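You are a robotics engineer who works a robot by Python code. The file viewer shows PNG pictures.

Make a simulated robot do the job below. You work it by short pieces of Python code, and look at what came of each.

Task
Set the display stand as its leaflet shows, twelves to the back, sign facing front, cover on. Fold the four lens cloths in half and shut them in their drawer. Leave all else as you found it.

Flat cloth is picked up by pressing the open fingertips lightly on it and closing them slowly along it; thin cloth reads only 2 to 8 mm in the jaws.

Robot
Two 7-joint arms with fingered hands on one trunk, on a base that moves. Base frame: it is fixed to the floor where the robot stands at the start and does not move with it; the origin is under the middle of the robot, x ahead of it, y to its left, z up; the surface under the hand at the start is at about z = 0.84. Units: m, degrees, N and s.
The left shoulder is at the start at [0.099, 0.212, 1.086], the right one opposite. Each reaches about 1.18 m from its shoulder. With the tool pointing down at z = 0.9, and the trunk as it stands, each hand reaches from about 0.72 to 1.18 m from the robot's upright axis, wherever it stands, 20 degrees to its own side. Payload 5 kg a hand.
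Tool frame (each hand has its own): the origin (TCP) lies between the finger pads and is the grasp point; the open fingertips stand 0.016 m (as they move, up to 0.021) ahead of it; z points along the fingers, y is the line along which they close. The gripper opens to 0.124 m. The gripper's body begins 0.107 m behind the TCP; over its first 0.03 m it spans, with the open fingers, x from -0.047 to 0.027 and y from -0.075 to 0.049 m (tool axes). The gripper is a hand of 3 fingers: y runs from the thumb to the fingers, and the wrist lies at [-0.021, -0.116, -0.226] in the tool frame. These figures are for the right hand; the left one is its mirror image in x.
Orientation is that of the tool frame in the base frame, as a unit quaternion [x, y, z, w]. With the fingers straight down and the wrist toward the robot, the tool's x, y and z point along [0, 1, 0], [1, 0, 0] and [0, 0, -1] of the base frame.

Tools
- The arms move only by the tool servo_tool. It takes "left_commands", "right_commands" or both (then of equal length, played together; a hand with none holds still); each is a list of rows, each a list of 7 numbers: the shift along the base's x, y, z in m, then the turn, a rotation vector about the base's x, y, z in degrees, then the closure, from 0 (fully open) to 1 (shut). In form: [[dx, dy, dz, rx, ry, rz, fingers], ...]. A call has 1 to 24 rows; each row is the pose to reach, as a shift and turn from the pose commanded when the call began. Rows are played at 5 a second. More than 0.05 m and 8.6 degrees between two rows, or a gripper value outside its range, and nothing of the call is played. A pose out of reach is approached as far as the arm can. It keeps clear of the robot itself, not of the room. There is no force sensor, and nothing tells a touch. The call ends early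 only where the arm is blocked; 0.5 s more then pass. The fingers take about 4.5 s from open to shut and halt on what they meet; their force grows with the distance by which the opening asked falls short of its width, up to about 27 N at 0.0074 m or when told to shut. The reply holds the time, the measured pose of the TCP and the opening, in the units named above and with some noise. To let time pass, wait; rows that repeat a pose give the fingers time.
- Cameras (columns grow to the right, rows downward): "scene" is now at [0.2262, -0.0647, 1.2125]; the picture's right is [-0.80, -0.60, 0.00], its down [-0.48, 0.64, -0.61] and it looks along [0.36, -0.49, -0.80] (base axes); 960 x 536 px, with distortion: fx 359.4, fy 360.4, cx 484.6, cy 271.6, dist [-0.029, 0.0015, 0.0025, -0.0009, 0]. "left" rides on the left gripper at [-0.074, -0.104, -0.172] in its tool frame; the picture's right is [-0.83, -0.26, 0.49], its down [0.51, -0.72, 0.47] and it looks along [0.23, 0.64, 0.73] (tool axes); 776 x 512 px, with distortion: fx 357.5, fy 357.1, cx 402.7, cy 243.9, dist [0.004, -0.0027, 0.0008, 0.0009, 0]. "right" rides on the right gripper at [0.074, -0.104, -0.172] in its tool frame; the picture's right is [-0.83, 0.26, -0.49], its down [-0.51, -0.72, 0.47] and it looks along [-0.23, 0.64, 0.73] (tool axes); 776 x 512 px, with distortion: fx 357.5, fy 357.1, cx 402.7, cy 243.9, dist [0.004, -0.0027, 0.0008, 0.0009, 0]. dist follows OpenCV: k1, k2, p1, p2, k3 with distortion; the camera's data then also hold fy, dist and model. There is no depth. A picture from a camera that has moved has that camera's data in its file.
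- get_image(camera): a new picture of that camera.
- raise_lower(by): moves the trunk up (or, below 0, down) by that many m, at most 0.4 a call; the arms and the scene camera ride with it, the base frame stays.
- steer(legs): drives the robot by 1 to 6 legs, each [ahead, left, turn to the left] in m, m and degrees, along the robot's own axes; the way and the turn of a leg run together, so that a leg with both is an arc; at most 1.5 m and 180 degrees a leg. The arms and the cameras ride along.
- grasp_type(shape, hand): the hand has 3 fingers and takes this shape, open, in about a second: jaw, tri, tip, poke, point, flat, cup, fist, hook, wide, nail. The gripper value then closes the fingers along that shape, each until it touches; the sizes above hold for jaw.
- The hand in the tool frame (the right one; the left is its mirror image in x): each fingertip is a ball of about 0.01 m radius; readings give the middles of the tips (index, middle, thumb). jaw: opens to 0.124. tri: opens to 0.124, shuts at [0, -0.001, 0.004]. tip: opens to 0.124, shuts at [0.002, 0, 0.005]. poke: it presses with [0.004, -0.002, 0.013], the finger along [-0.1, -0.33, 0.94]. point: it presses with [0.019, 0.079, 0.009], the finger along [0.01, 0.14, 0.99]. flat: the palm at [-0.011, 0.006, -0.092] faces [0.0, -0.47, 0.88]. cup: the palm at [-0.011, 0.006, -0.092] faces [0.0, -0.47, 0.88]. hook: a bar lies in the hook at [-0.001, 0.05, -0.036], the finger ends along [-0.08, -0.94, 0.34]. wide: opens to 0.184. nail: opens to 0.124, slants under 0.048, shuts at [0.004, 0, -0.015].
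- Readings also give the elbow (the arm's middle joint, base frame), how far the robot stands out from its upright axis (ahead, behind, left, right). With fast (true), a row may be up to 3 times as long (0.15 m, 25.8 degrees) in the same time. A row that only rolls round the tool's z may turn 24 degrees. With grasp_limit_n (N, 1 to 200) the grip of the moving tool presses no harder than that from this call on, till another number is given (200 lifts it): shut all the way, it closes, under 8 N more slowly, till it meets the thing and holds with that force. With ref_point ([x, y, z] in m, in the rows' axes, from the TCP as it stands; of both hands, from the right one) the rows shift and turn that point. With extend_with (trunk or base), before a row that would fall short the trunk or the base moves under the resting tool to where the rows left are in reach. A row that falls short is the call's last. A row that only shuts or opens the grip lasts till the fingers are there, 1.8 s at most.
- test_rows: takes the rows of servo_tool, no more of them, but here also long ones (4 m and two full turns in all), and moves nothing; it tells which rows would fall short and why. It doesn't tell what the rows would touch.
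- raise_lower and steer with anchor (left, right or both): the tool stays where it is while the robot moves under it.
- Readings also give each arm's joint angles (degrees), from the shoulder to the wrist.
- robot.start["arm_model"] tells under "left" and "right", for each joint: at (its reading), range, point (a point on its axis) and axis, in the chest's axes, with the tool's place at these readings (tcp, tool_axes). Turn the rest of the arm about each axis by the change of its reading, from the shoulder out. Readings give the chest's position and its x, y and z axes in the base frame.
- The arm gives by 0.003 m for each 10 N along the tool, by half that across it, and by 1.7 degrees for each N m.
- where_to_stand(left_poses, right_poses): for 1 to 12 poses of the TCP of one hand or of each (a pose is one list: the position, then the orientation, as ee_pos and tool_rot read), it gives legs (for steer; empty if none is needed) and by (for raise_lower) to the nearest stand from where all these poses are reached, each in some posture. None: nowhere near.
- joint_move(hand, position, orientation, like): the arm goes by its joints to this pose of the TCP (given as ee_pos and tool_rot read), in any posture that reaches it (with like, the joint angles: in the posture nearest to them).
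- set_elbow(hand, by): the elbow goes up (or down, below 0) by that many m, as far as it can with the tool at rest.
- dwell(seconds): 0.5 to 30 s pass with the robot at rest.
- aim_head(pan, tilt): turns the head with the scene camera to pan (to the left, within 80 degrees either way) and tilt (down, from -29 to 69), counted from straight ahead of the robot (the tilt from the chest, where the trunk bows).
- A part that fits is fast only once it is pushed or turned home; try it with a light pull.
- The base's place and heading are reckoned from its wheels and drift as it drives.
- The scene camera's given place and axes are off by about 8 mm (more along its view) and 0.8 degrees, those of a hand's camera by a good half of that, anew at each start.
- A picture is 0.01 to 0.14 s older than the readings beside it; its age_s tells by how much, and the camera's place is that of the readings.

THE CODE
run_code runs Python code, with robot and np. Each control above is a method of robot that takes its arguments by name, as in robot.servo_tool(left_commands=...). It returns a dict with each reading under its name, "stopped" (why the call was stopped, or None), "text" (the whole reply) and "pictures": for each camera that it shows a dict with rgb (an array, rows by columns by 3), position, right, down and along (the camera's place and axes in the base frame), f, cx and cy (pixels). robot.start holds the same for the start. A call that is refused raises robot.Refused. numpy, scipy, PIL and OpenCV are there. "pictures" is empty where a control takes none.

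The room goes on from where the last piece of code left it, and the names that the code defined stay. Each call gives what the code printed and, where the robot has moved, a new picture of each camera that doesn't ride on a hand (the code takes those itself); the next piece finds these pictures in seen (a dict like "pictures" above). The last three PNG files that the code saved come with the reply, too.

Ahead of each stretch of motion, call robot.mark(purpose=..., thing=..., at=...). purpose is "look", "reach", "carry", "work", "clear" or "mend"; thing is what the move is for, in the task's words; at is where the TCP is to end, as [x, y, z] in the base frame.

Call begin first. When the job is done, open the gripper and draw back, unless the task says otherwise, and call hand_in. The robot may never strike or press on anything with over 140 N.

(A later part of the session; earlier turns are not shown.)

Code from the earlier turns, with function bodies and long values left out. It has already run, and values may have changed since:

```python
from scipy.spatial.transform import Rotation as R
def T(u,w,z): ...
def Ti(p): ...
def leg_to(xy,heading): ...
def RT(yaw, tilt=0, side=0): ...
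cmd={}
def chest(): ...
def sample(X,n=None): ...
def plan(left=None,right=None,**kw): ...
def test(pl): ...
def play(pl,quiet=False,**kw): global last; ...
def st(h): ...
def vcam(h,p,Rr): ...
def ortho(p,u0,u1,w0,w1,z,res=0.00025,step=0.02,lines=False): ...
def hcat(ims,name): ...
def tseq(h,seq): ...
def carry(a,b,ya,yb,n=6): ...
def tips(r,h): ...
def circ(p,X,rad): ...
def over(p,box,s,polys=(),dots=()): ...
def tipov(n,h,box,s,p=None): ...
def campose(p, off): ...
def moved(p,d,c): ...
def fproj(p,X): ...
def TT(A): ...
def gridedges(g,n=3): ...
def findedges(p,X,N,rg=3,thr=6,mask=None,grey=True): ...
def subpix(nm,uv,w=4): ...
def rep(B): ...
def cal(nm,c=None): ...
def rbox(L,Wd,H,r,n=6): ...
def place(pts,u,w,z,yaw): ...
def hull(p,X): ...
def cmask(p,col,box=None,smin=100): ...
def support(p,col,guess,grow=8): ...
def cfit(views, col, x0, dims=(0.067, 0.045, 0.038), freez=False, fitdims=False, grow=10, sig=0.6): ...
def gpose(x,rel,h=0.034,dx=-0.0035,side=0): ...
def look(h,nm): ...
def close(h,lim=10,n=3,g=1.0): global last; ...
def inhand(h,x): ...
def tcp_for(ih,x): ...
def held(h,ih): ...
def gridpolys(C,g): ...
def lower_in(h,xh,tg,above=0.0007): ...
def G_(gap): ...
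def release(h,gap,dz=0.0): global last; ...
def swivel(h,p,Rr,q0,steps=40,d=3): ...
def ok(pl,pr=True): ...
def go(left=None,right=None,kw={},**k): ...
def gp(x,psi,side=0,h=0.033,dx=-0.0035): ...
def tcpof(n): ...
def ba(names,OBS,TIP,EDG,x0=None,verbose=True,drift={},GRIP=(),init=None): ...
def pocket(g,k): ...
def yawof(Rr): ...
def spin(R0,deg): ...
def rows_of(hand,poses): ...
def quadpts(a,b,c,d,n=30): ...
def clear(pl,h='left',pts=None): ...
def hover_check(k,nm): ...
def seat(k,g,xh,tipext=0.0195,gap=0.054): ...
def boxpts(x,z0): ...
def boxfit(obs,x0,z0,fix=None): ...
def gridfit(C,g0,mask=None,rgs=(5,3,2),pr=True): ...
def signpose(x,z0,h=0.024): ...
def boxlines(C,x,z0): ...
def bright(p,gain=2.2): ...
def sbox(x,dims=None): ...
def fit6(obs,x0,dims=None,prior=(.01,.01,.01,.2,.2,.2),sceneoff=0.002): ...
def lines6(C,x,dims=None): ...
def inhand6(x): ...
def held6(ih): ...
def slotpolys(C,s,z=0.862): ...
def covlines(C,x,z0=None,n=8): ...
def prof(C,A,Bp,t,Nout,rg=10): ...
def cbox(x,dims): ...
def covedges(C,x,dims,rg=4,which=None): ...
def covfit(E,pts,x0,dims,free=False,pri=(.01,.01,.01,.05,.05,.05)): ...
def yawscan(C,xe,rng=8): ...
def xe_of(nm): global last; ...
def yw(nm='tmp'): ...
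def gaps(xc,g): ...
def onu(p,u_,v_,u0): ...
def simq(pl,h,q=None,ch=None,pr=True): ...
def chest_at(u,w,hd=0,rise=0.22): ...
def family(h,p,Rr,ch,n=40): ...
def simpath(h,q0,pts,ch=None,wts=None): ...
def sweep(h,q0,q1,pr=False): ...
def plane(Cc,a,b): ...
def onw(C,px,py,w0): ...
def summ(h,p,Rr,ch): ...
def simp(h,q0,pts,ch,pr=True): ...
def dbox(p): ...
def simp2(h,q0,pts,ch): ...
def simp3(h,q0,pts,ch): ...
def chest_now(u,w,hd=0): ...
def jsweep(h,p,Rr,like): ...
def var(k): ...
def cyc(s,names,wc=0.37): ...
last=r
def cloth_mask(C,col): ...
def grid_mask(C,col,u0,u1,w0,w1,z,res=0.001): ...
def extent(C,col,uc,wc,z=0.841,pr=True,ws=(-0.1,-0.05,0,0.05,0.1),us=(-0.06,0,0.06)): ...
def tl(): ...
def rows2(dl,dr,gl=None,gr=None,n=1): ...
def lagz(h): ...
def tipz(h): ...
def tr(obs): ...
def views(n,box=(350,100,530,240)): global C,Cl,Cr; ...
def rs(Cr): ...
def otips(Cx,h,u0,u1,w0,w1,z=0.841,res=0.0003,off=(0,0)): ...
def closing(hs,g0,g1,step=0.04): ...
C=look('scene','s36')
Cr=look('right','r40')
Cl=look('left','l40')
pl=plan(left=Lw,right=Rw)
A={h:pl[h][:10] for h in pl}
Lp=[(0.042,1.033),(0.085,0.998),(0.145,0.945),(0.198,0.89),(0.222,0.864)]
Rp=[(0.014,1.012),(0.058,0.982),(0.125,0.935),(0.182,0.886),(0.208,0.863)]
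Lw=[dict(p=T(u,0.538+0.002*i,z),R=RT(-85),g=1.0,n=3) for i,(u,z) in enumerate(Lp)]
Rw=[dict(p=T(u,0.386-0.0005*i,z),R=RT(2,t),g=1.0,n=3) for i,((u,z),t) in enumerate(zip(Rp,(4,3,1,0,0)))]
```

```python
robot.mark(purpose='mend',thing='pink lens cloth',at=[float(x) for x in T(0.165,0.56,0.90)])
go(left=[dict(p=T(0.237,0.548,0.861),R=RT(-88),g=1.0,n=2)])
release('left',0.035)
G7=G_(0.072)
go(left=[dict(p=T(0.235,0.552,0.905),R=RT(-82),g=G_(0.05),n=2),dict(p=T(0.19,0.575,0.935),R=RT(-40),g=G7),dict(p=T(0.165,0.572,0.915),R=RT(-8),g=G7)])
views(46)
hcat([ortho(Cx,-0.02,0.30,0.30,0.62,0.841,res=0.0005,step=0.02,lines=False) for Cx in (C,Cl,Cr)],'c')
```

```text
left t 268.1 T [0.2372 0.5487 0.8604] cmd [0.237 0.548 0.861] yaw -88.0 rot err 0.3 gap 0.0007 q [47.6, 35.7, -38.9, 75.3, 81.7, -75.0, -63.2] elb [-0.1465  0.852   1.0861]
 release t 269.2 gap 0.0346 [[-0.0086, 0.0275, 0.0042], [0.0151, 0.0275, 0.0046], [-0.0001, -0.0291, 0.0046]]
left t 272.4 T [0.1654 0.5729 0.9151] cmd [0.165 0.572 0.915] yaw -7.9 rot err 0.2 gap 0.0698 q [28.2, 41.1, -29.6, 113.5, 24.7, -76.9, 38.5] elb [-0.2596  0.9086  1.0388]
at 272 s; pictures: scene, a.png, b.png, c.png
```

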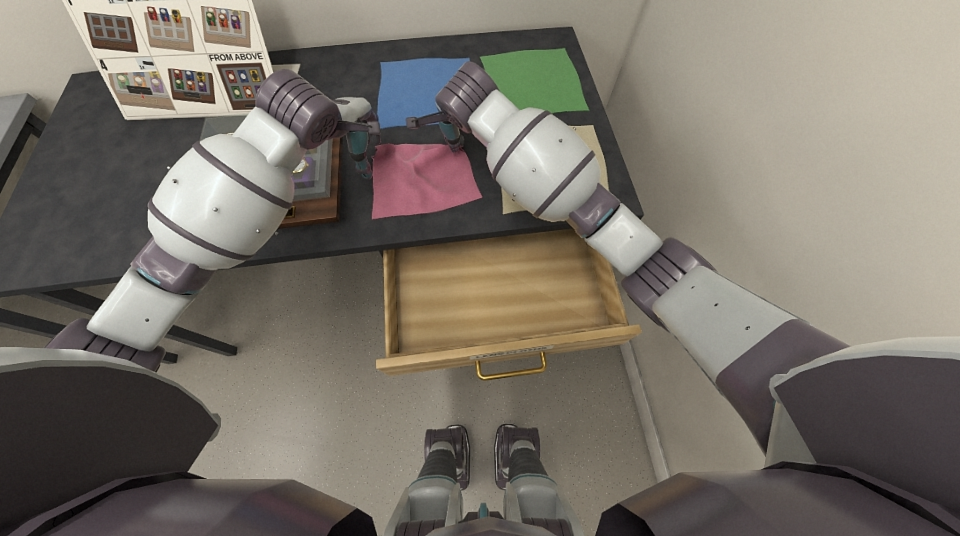

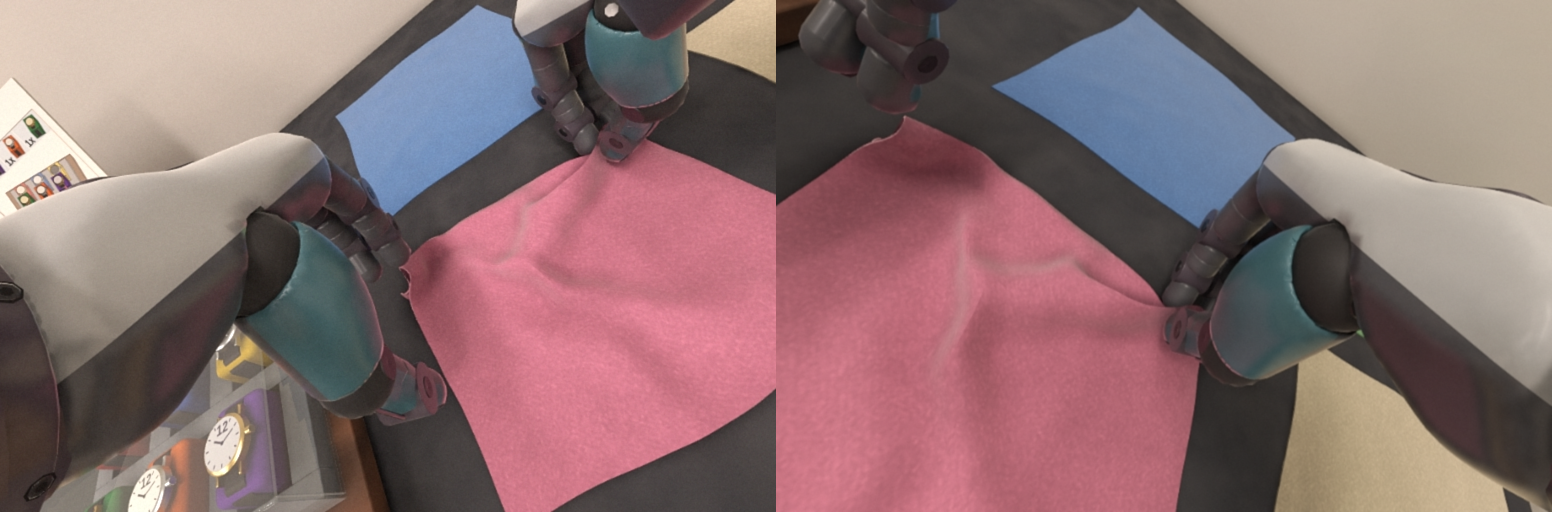

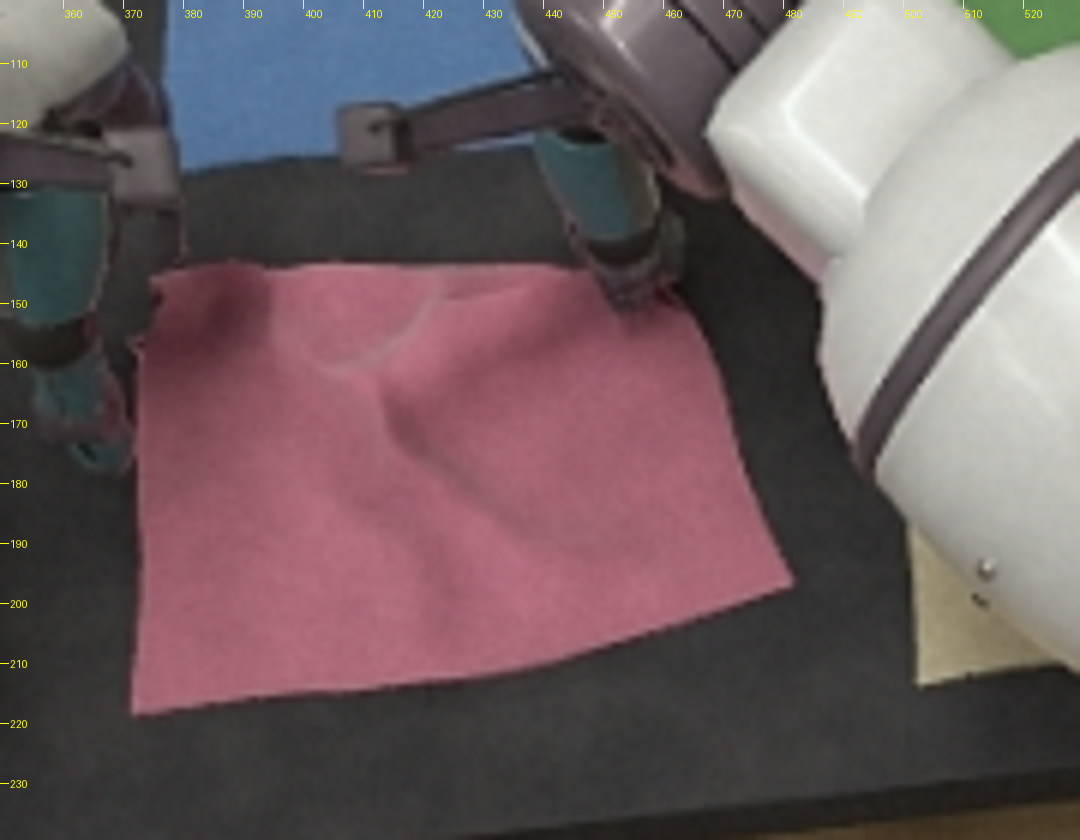

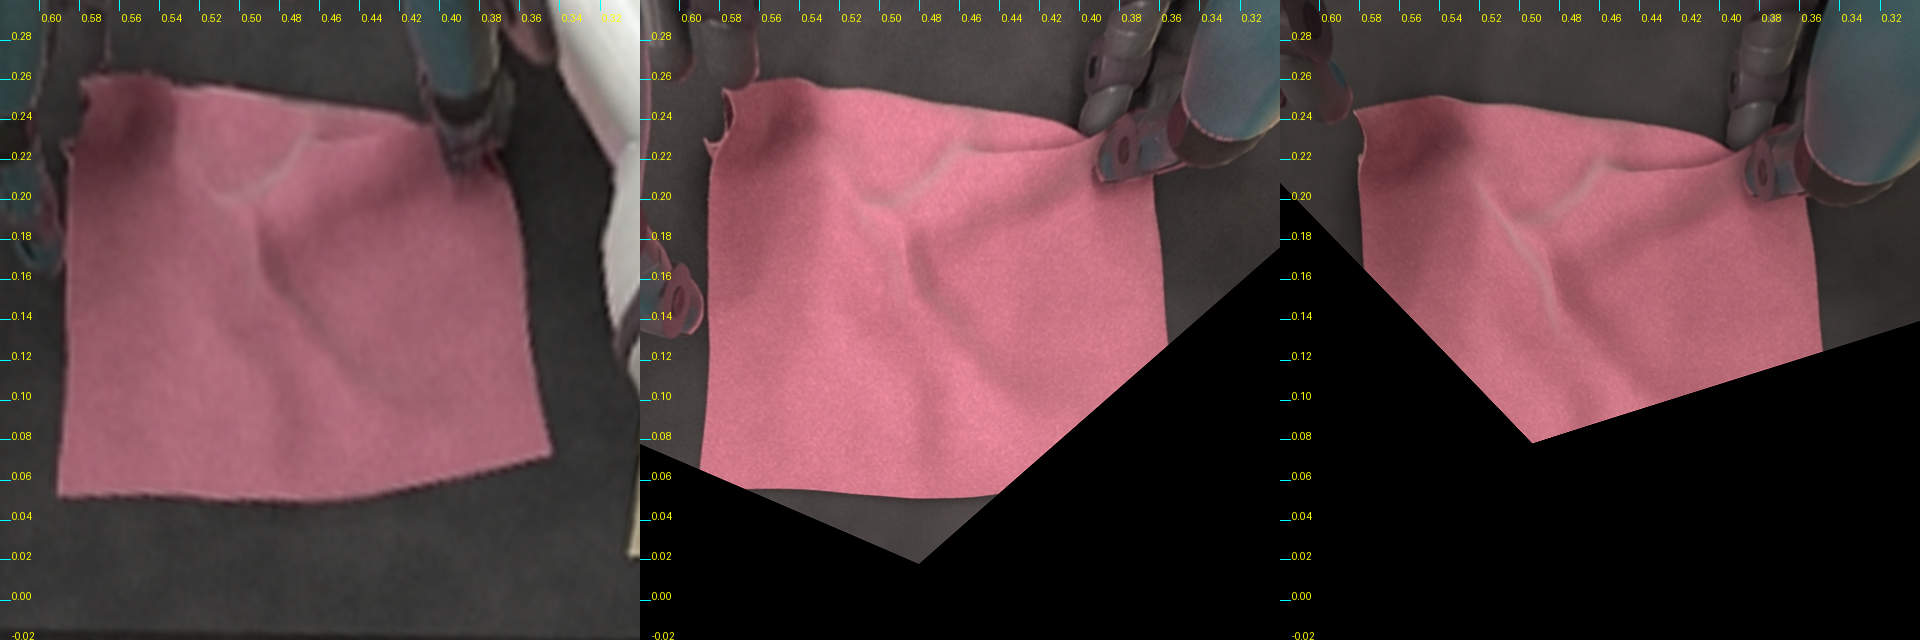

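```python
def tool_tips(h):
    Rr=R.from_quat(last[h+'_tool_rot']); return np.array([Rr.inv().apply(np.array(t)-np.array(last[h+'_ee_pos'])) for t in tips(last,h)])
print(tool_tips('left').round(4))
tth=np.array([0,-0.047,0.003])
def by_thumb(u,w,z,Rr,t=None): return T(u,w,z)-Rr.apply(tth if t is None else t)
RD_=RT(-2,12)
robot.mark(purpose='mend',thing='pink lens cloth',at=[float(x) for x in by_thumb(0.08,0.5585,0.8485,RD_)])
go(left=[dict(p=by_thumb(0.135,0.5575,0.866,RD_),R=RD_,g=G7),dict(p=by_thumb(0.135,0.5575,0.854,RD_),R=RD_,g=G7,v=0.01),dict(p=by_thumb(0.135,0.5575,0.8483,RD_),R=RD_,g=G7,v=0.004)]); tl()
```

```text
[[-0.0089  0.0453  0.0044]
 [ 0.0159  0.0452  0.0056]
 [-0.0002 -0.0466  0.0037]]
left t 274.0 T [0.1799 0.5574 0.8639] cmd [0.1803 0.5559 0.861 ] yaw -1.8 rot err 0.6 gap 0.0698 q [21.6, 36.8, -31.0, 111.4, 5.0, -66.5, 48.2] elb [-0.2984  0.8845  1.0011]
left lag mm [-0.4  1.5  2.9] z 0.8639 gap 0.0698 rot [-0.2  0.6  0.1] tips [[0.2248, 0.547, 0.8687], [0.2258, 0.5718, 0.8673], [0.1361, 0.5595, 0.8513]]
right lag mm [-1.1  1.2  0.1] z 0.8631 gap 0.0058 rot [-0.1  0.1  0.1] tips [[0.219, 0.3934, 0.859], [0.2168, 0.3703, 0.8597], [0.2007, 0.3859, 0.8619]]
at 274 s; pictures: scene
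```

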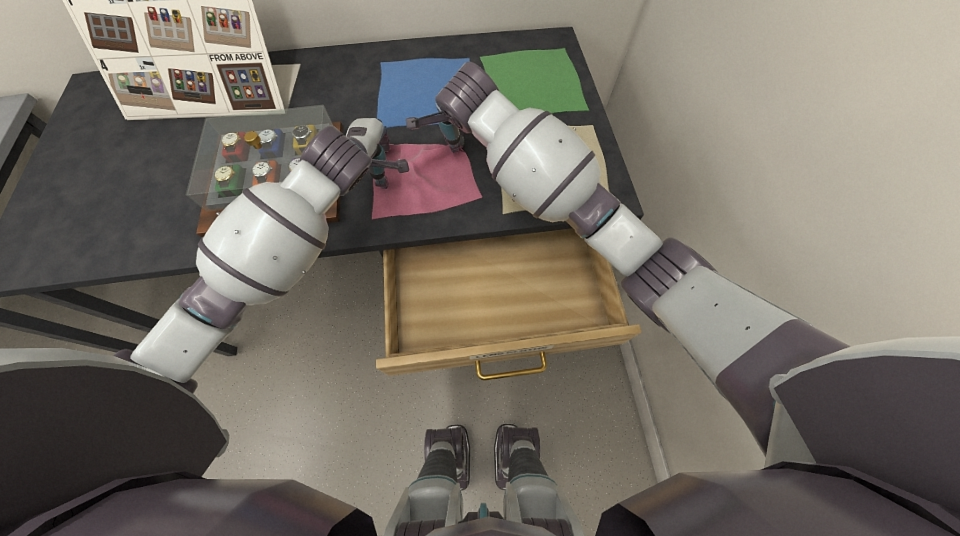

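```python
go(left=[dict(p=by_thumb(0.130,0.5575,0.8495,RD_),R=RD_,g=G7,n=1),dict(p=by_thumb(0.085,0.5545,0.8495,RD_),R=RD_,g=G7,v=0.007)]); tl()
views(47)
hcat([ortho(Cx,-0.02,0.30,0.30,0.62,0.841,res=0.0005,step=0.02,lines=False) for Cx in (C,Cl,Cr)],'c')
```

```text
left t 277.8 T [0.1318 0.5541 0.8642] cmd [0.1303 0.5529 0.8622] yaw -1.8 rot err 0.4 gap 0.0713 q [16.4, 37.9, -30.3, 117.8, 1.6, -68.4, 50.4] elb [-0.3313  0.8964  0.996 ]
left lag mm [1.5 1.2 2. ] z 0.8642 gap 0.0713 rot [-0.3  0.2  0.1] tips [[0.1767, 0.5438, 0.8693], [0.1776, 0.5685, 0.8679], [0.0858, 0.5557, 0.851]]
right lag mm [-0.4  1.2  0.3] z 0.8633 gap 0.0058 rot [-0.1  0.1  0.1] tips [[0.2197, 0.3934, 0.8592], [0.2176, 0.3703, 0.8599], [0.2014, 0.3859, 0.8621]]
at 278 s; pictures: scene, a.png, b.png, c.png
```

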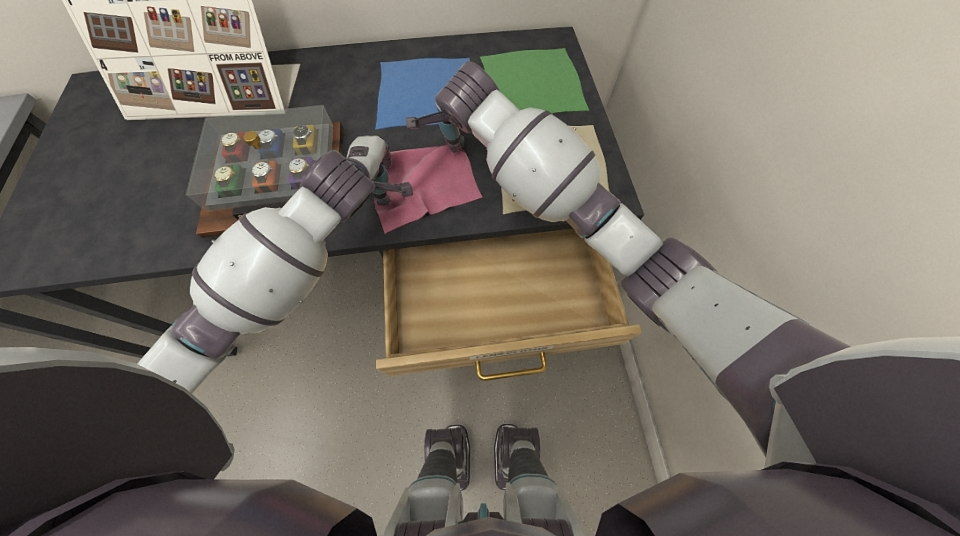

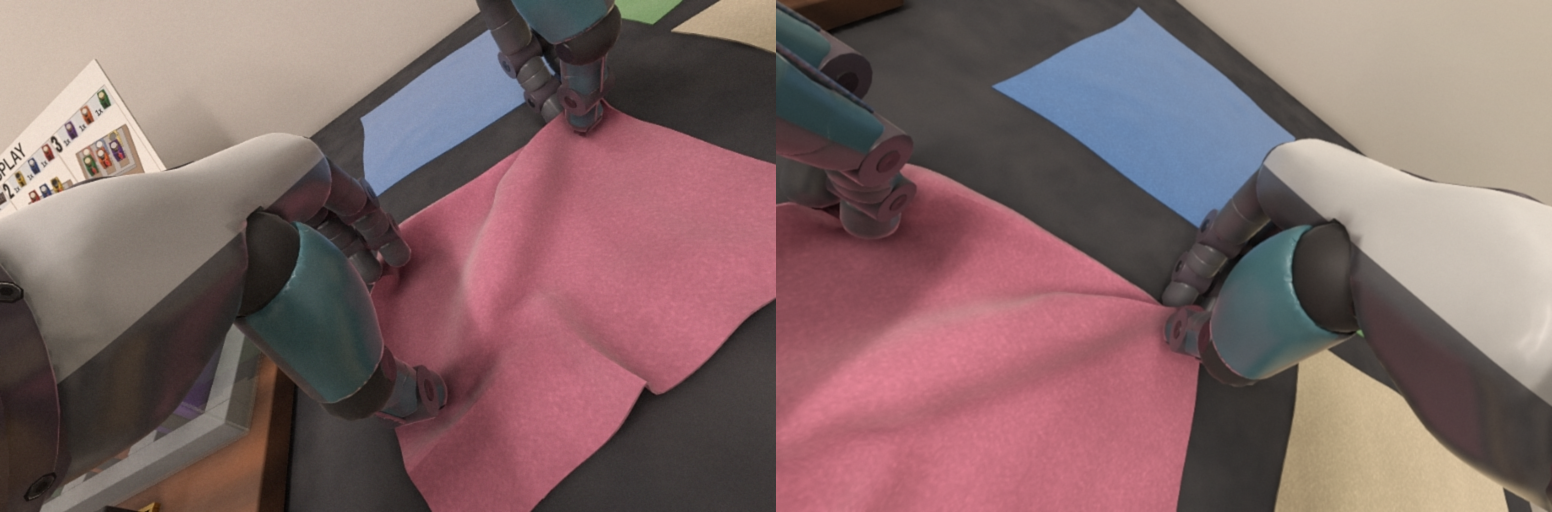

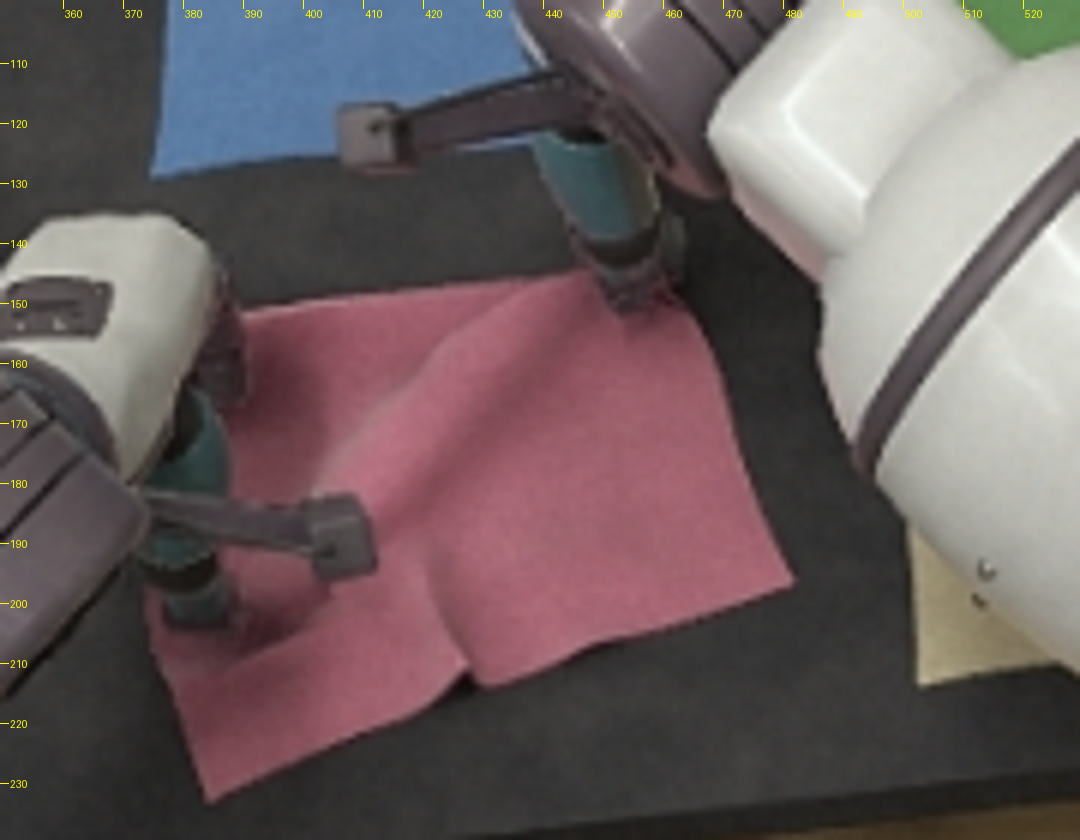

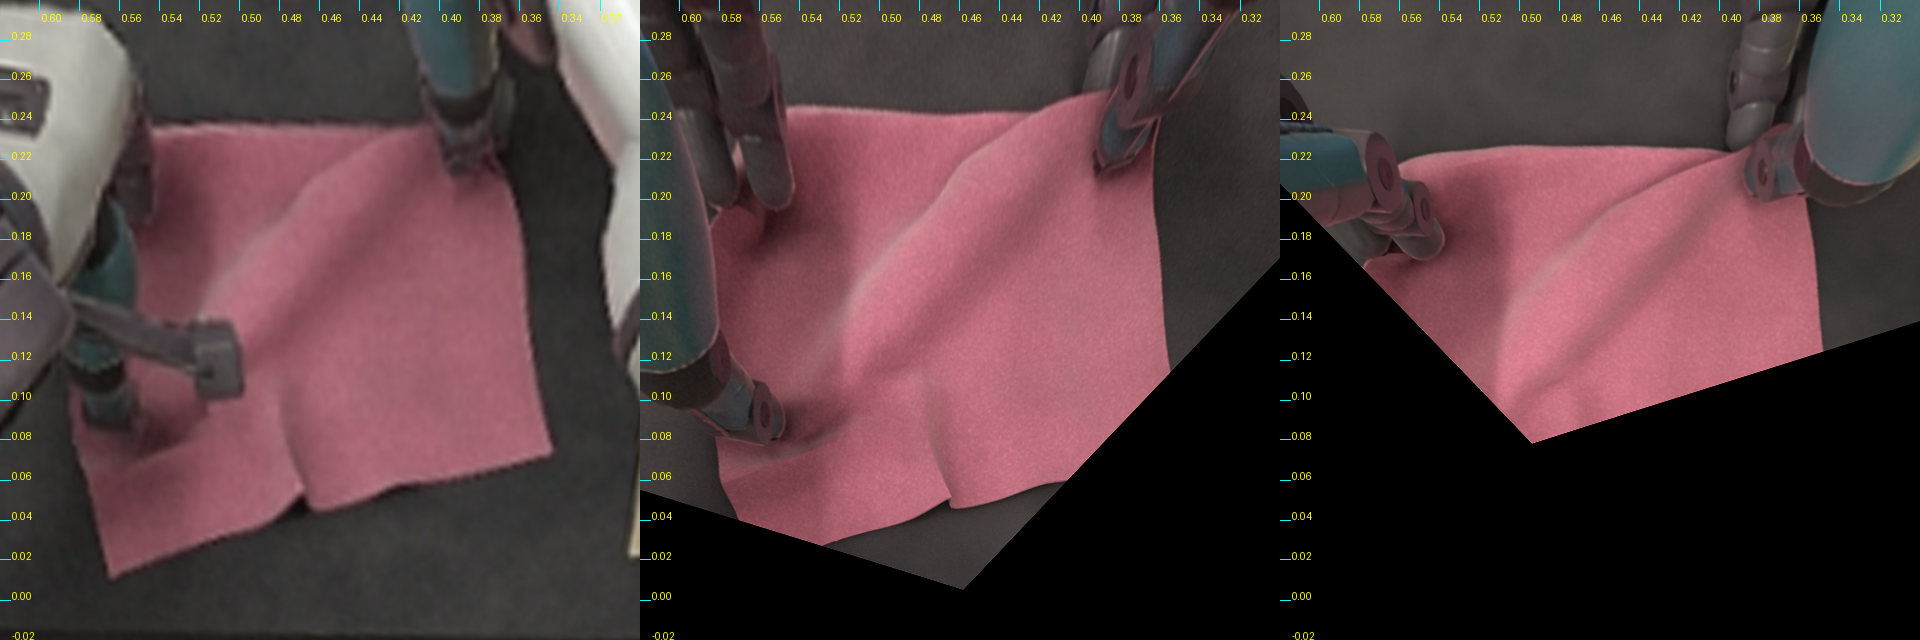

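```python
def yf(g): return float(np.interp(g,[0,0.42,0.548,0.72,0.8,0.93,1.0],[0.0715,0.0453,0.0365,0.0275,0.0222,0.014,0.011]))
def pindrag(h,pf,yaw,g0,g1,z0,z1,tilt,step=0.034):
    # fingers stay at pf (u,w on the closing line); the thumb travels
    n=max(1,int(round((g1-g0)/step))); d=np.array([np.cos(np.radians(yaw)),np.sin(np.radians(yaw))])
    out=[]
    for i in range(1,n+1):
        g=g0+(g1-g0)*i/n; p=np.array(pf)-d*yf(g)
        out.append((T(p[0],p[1],z0+(z1-z0)*i/n),RT(yaw,tilt),g))
    return out
Rl=RT(-2,0.8); pf=np.array([0.1765,0.5515])
p0=pf-np.array([np.cos(np.radians(-2)),np.sin(np.radians(-2))])*yf(G7)
go(left=[dict(p=by_thumb(0.085,0.5545,0.8495,RT(-2,6)),R=RT(-2,6),g=G7,n=1),dict(p=T(*p0,0.8530),R=Rl,g=G7,n=2)],smooth=0); tl()
Cr0=look('right','r48'); Cl0=look('left','l48')
r=play({'left':pindrag('left',pf,-2,G7,0.74,0.8530,0.8528,0.8)},quiet=True,grasp_limit_n=16); tl()
Cr=look('right','r49'); Cl=look('left','l49')
hcat([over(Cl0,(330,200,560,480),4),over(Cl,(330,200,560,480),4)],'a'); hcat([over(Cr0,(0,120,300,420),3),over(Cr,(0,120,300,420),3)],'b')
```

```text
left t 278.7 T [0.1328 0.5536 0.8548] cmd [0.1313 0.5531 0.853 ] yaw -1.8 rot err 0.2 gap 0.0713 q [22.2, 37.3, -31.4, 114.0, 13.5, -76.6, 46.2] elb [-0.2943  0.8878  1.0041]
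left lag mm [1.5 0.5 1.8] z 0.8548 gap 0.0713 rot [0.1 0.1 0.2] tips [[0.1778, 0.5432, 0.851], [0.1785, 0.568, 0.8498], [0.0881, 0.5563, 0.8502]]
right lag mm [-0.4  1.3 -0.1] z 0.8629 gap 0.0058 rot [-0.1  0.1  0.1] tips [[0.2197, 0.3935, 0.8588], [0.2175, 0.3704, 0.8595], [0.2014, 0.386, 0.8617]]
left lag mm [0.5 1.  0.4] z 0.8532 gap 0.0266 rot [ 0.  -0.1  0.2] tips [[0.1677, 0.5453, 0.8508], [0.1738, 0.5674, 0.8495], [0.1381, 0.5522, 0.8523]]
right lag mm [-0.2  1.3  0.7] z 0.8637 gap 0.0058 rot [-0.1  0.1  0.1] tips [[0.2199, 0.3934, 0.8596], [0.2178, 0.3704, 0.8603], [0.2016, 0.386, 0.8625]]
at 281 s; pictures: scene, a.png, b.png
```

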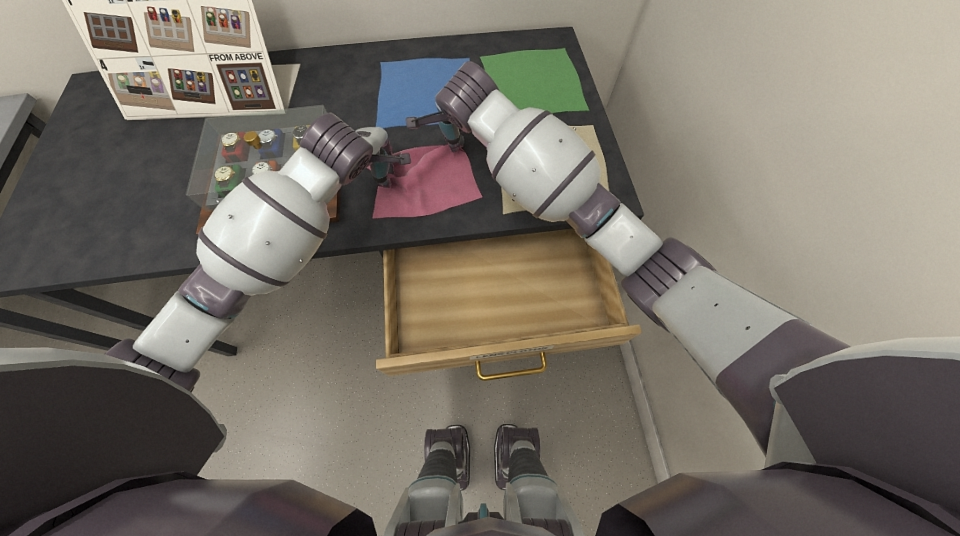

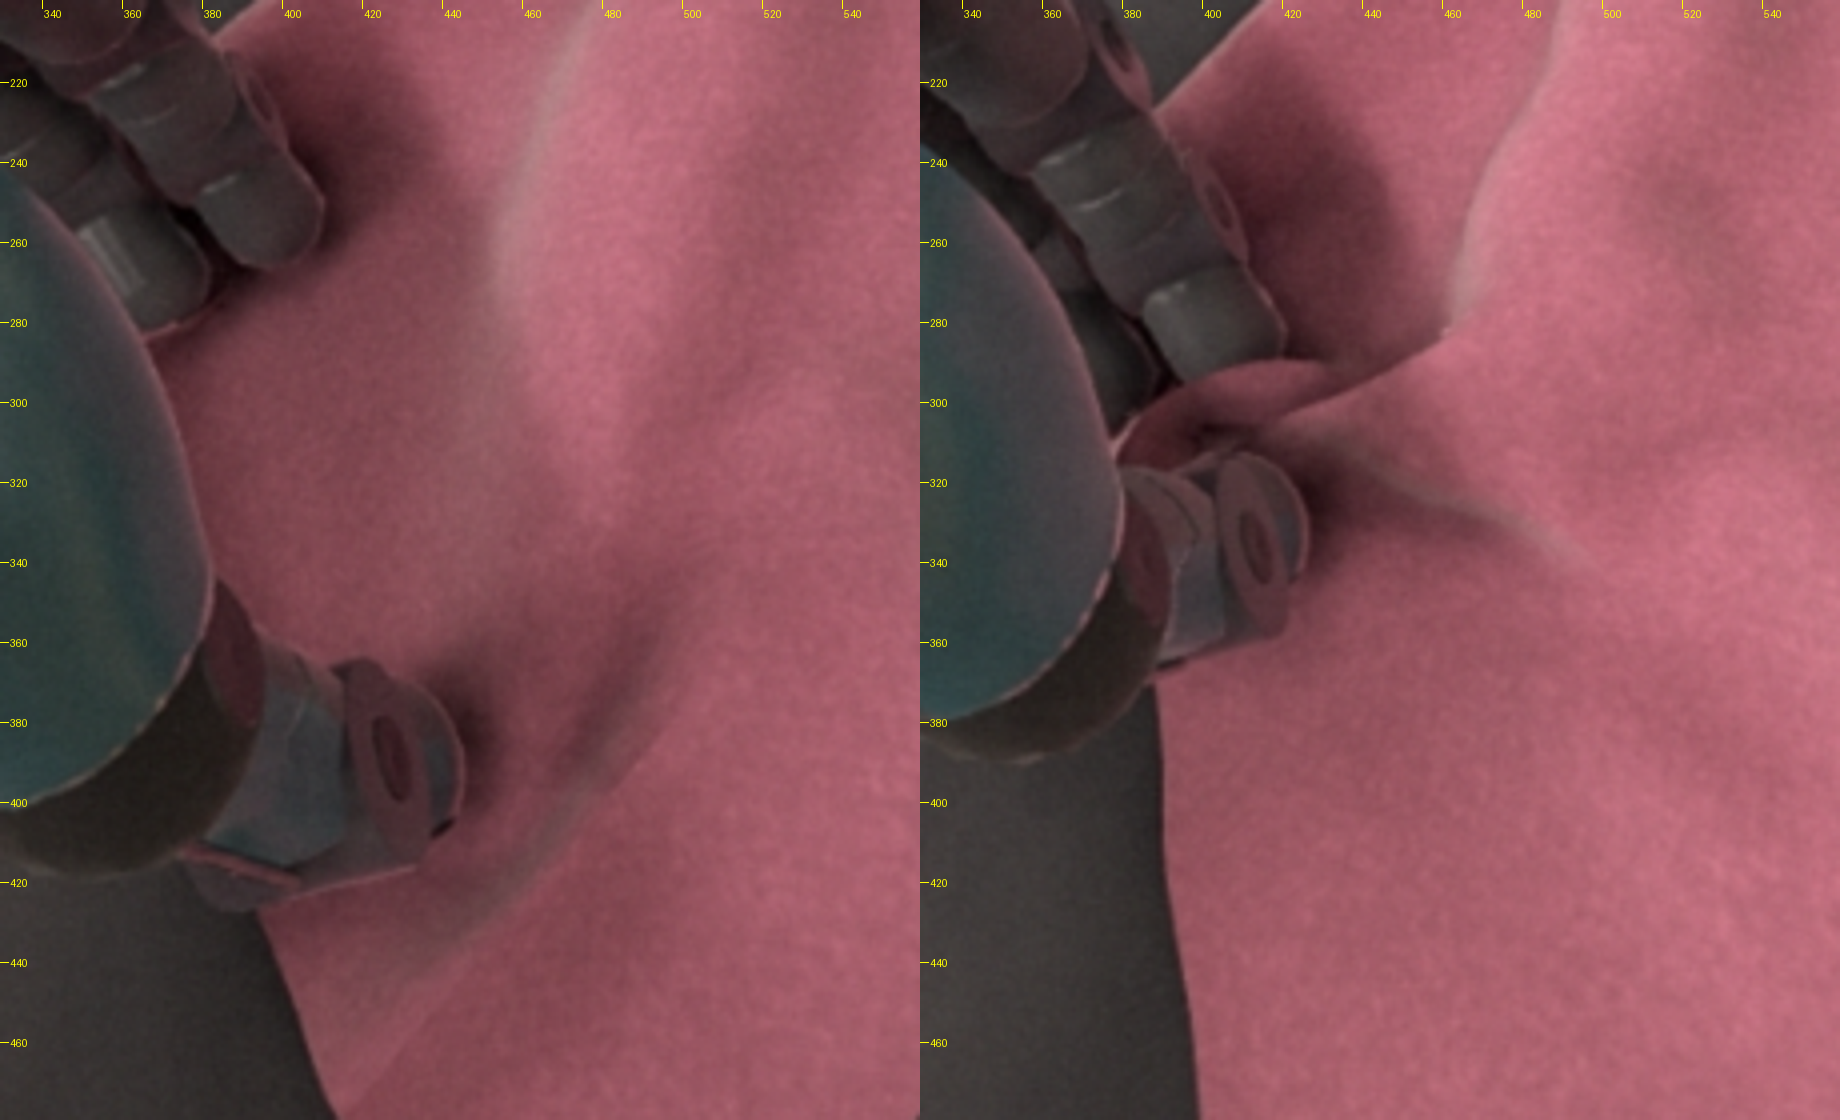

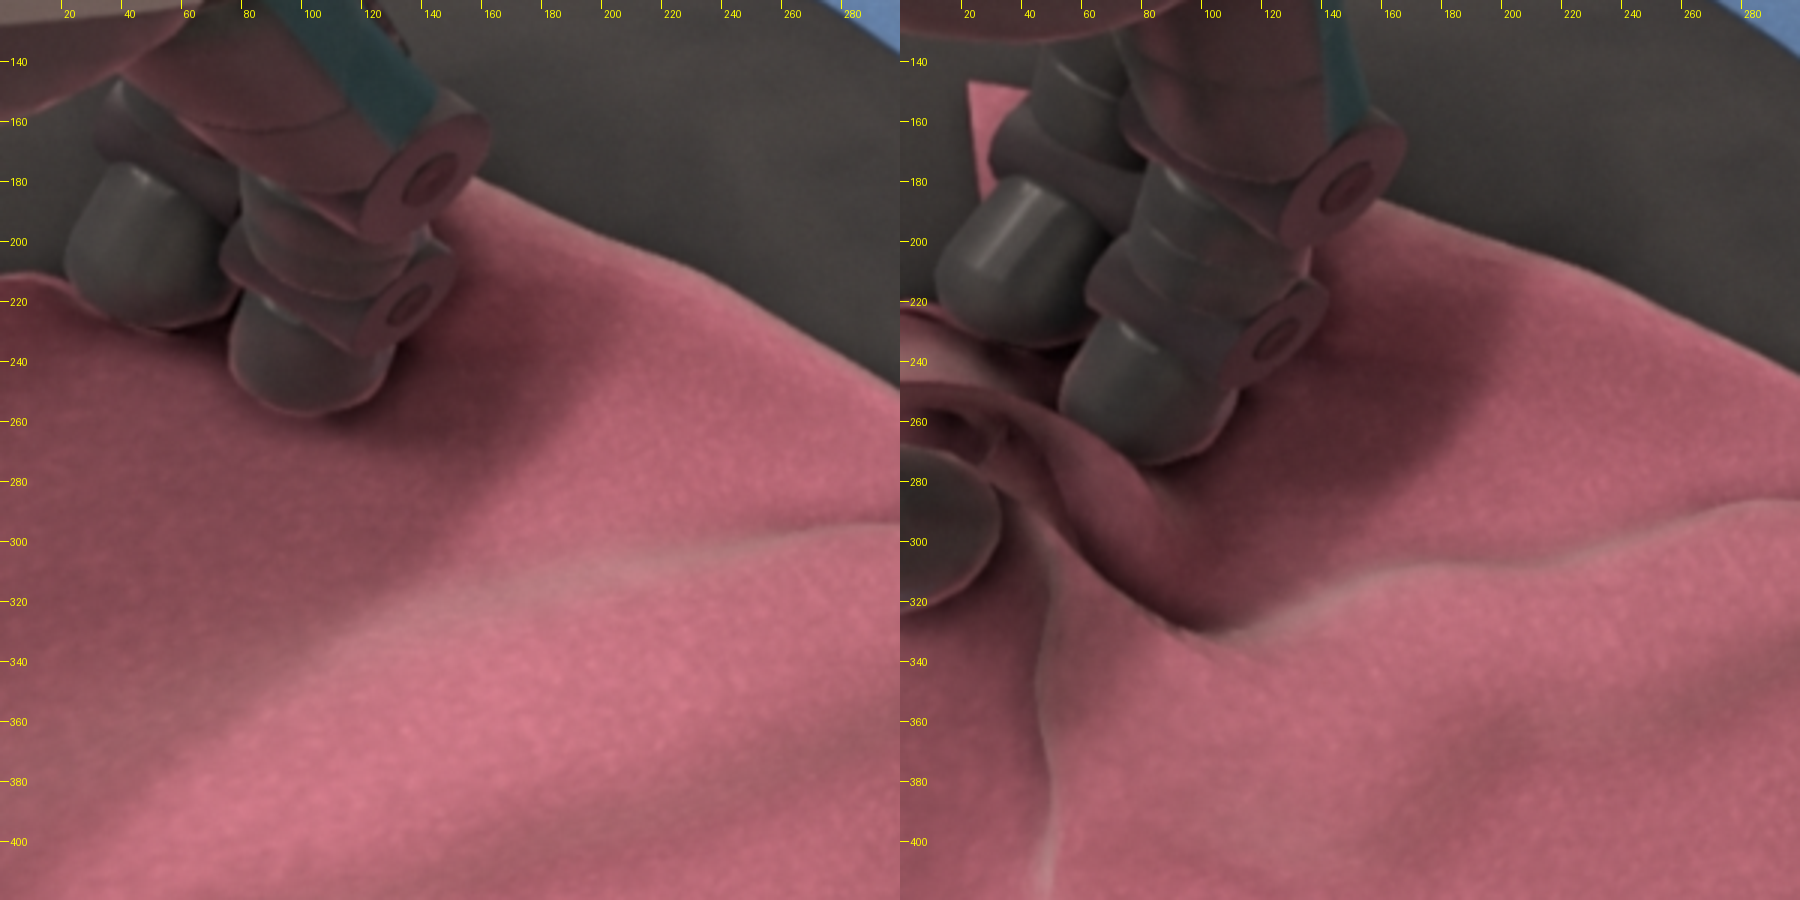

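```python
c0=Ti(cmd['left'][0]); print(c0)
gs=[0.775,0.81,0.845,0.88,0.92,0.96,1.0,1.0]
pl={'left':[(T(c0[0]+0.007*min(1,(i+1)/5),c0[1],0.8528-0.0018*min(1,(i+1)/2)),Rl,g) for i,g in enumerate(gs)]}
r=play(pl,quiet=True); tl()
Cr=look('right','r50'); Cl=look('left','l50')
hcat([over(Cl,(330,200,560,480),4),over(Cr,(0,120,300,420),3)],'a')
```

```text
[0.1503 0.5524 0.8528]
left lag mm [-0.3  0.8  2.4] z 0.8534 gap 0.0122 rot [-0.1 -0.2 -0. ] tips [[0.1689, 0.5456, 0.8494], [0.1723, 0.5688, 0.8497], [0.1489, 0.5526, 0.8519]]
right lag mm [-0.7  1.2  0.5] z 0.8635 gap 0.0058 rot [-0.1  0.1  0.1] tips [[0.2194, 0.3933, 0.8594], [0.2173, 0.3702, 0.8601], [0.2011, 0.3858, 0.8623]]
at 284 s; pictures: scene, a.png
```

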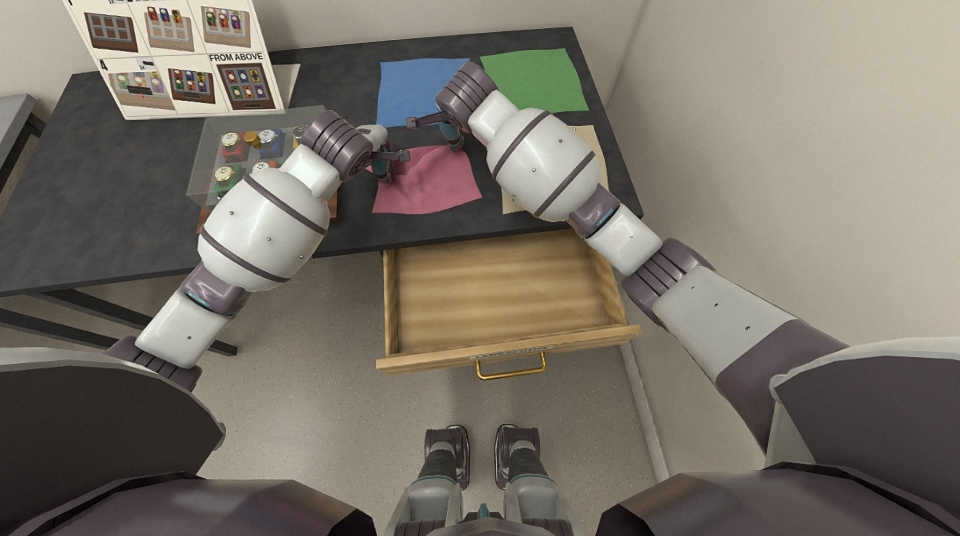

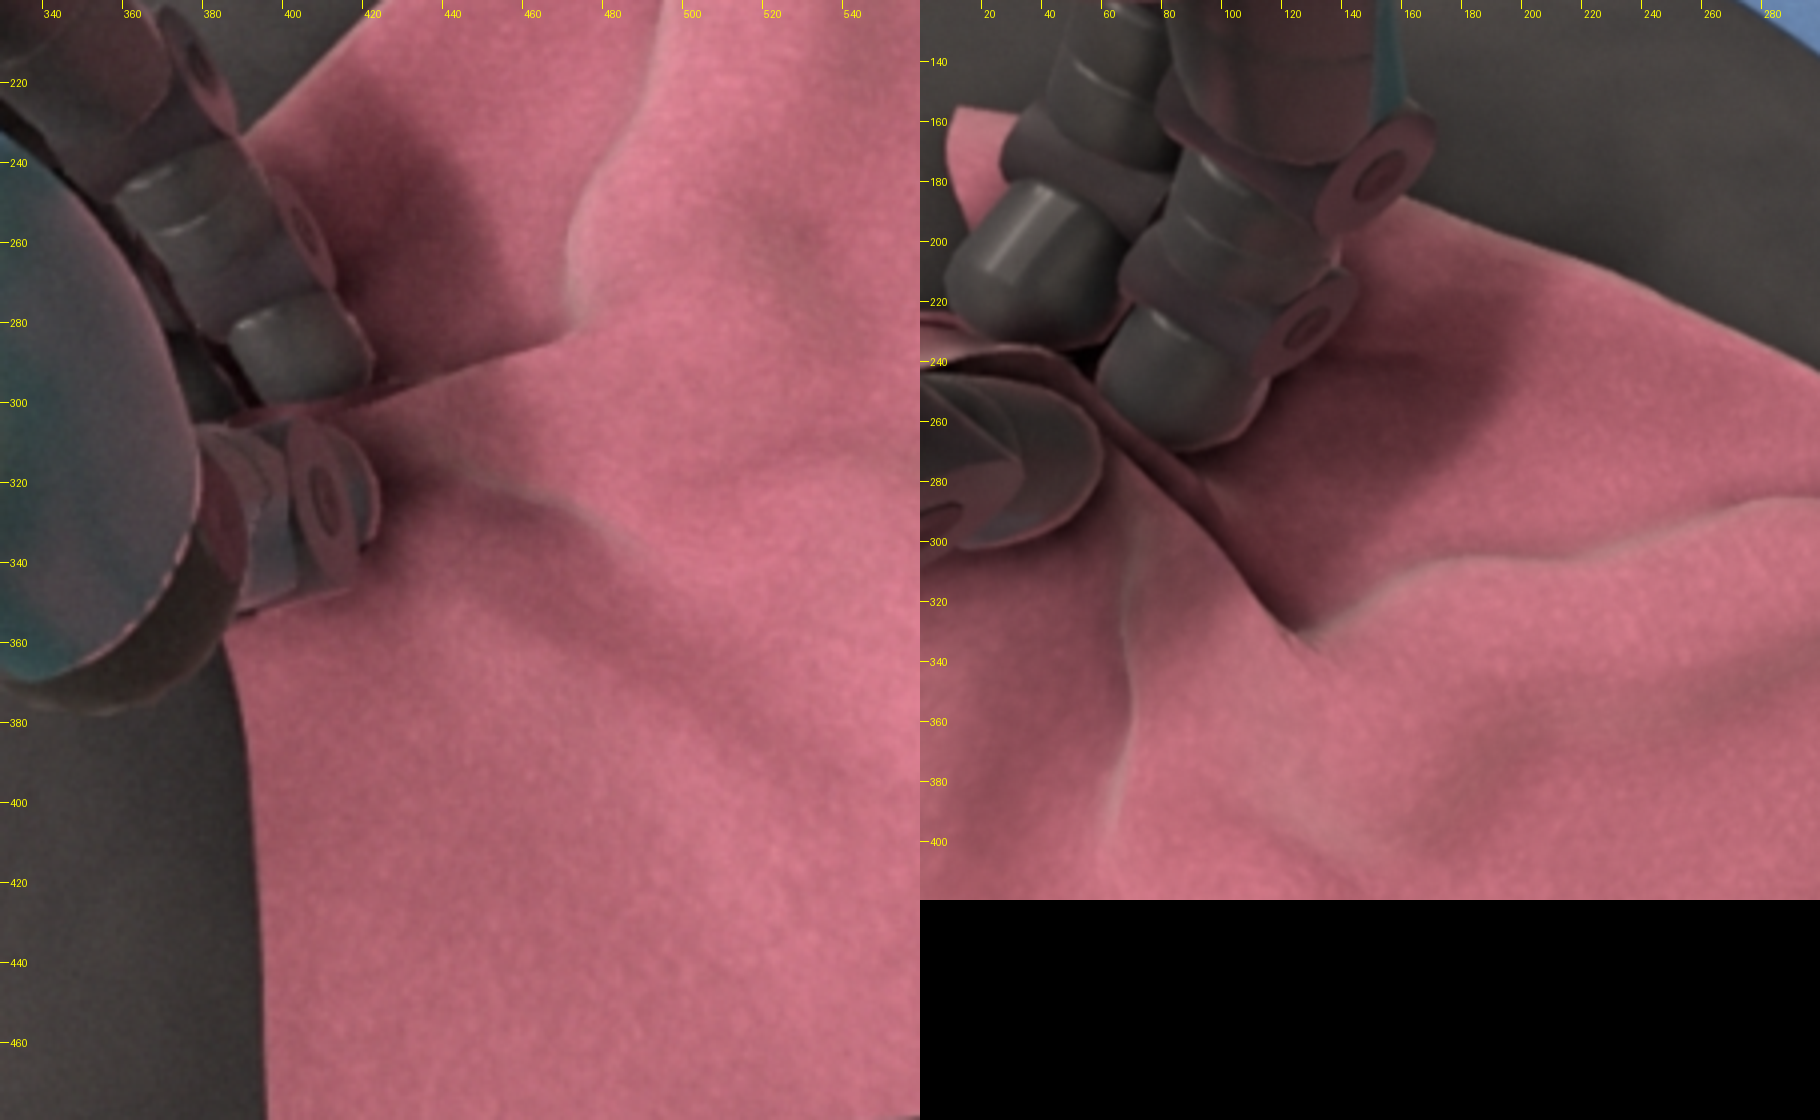

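```python
robot.mark(purpose='work',thing='pink lens cloth',at=[float(x) for x in T(0.10,0.555,0.99)])
Lw=[dict(p=T(0.158,0.5525,0.872),R=RT(-3),g=1.0,n=3),dict(p=T(0.15,0.555,0.94),R=RT(-6),g=1.0,n=3),dict(p=T(0.11,0.555,0.985),R=RT(-6),g=1.0,n=3)]
Rw=[dict(p=T(0.205,0.382,0.882),R=RT(3),g=1.0,n=3),dict(p=T(0.16,0.37,0.965),R=RT(6),g=1.0,n=3),dict(p=T(0.105,0.366,1.018),R=RT(6),g=1.0,n=3)]
go(left=Lw,right=Rw); views(51,(330,100,530,260))
```

```text
left t 286.4 T [0.111  0.5567 0.9843] cmd [0.11  0.555 0.985] yaw -6.0 rot err 0.3 gap 0.0101 q [28.3, 41.3, -27.3, 125.2, 24.9, -89.2, 43.4] elb [-0.2579  0.9102  1.0401]
right t 286.4 T [0.1055 0.3673 1.0181] cmd [0.105 0.366 1.018] yaw 5.9 rot err 0.2 gap 0.0058 q [43.6, 19.3, -44.2, 117.2, 19.4, -96.4, 38.8] elb [-0.2503  0.0393  1.018 ]
at 286 s; pictures: scene, a.png, b.png
```

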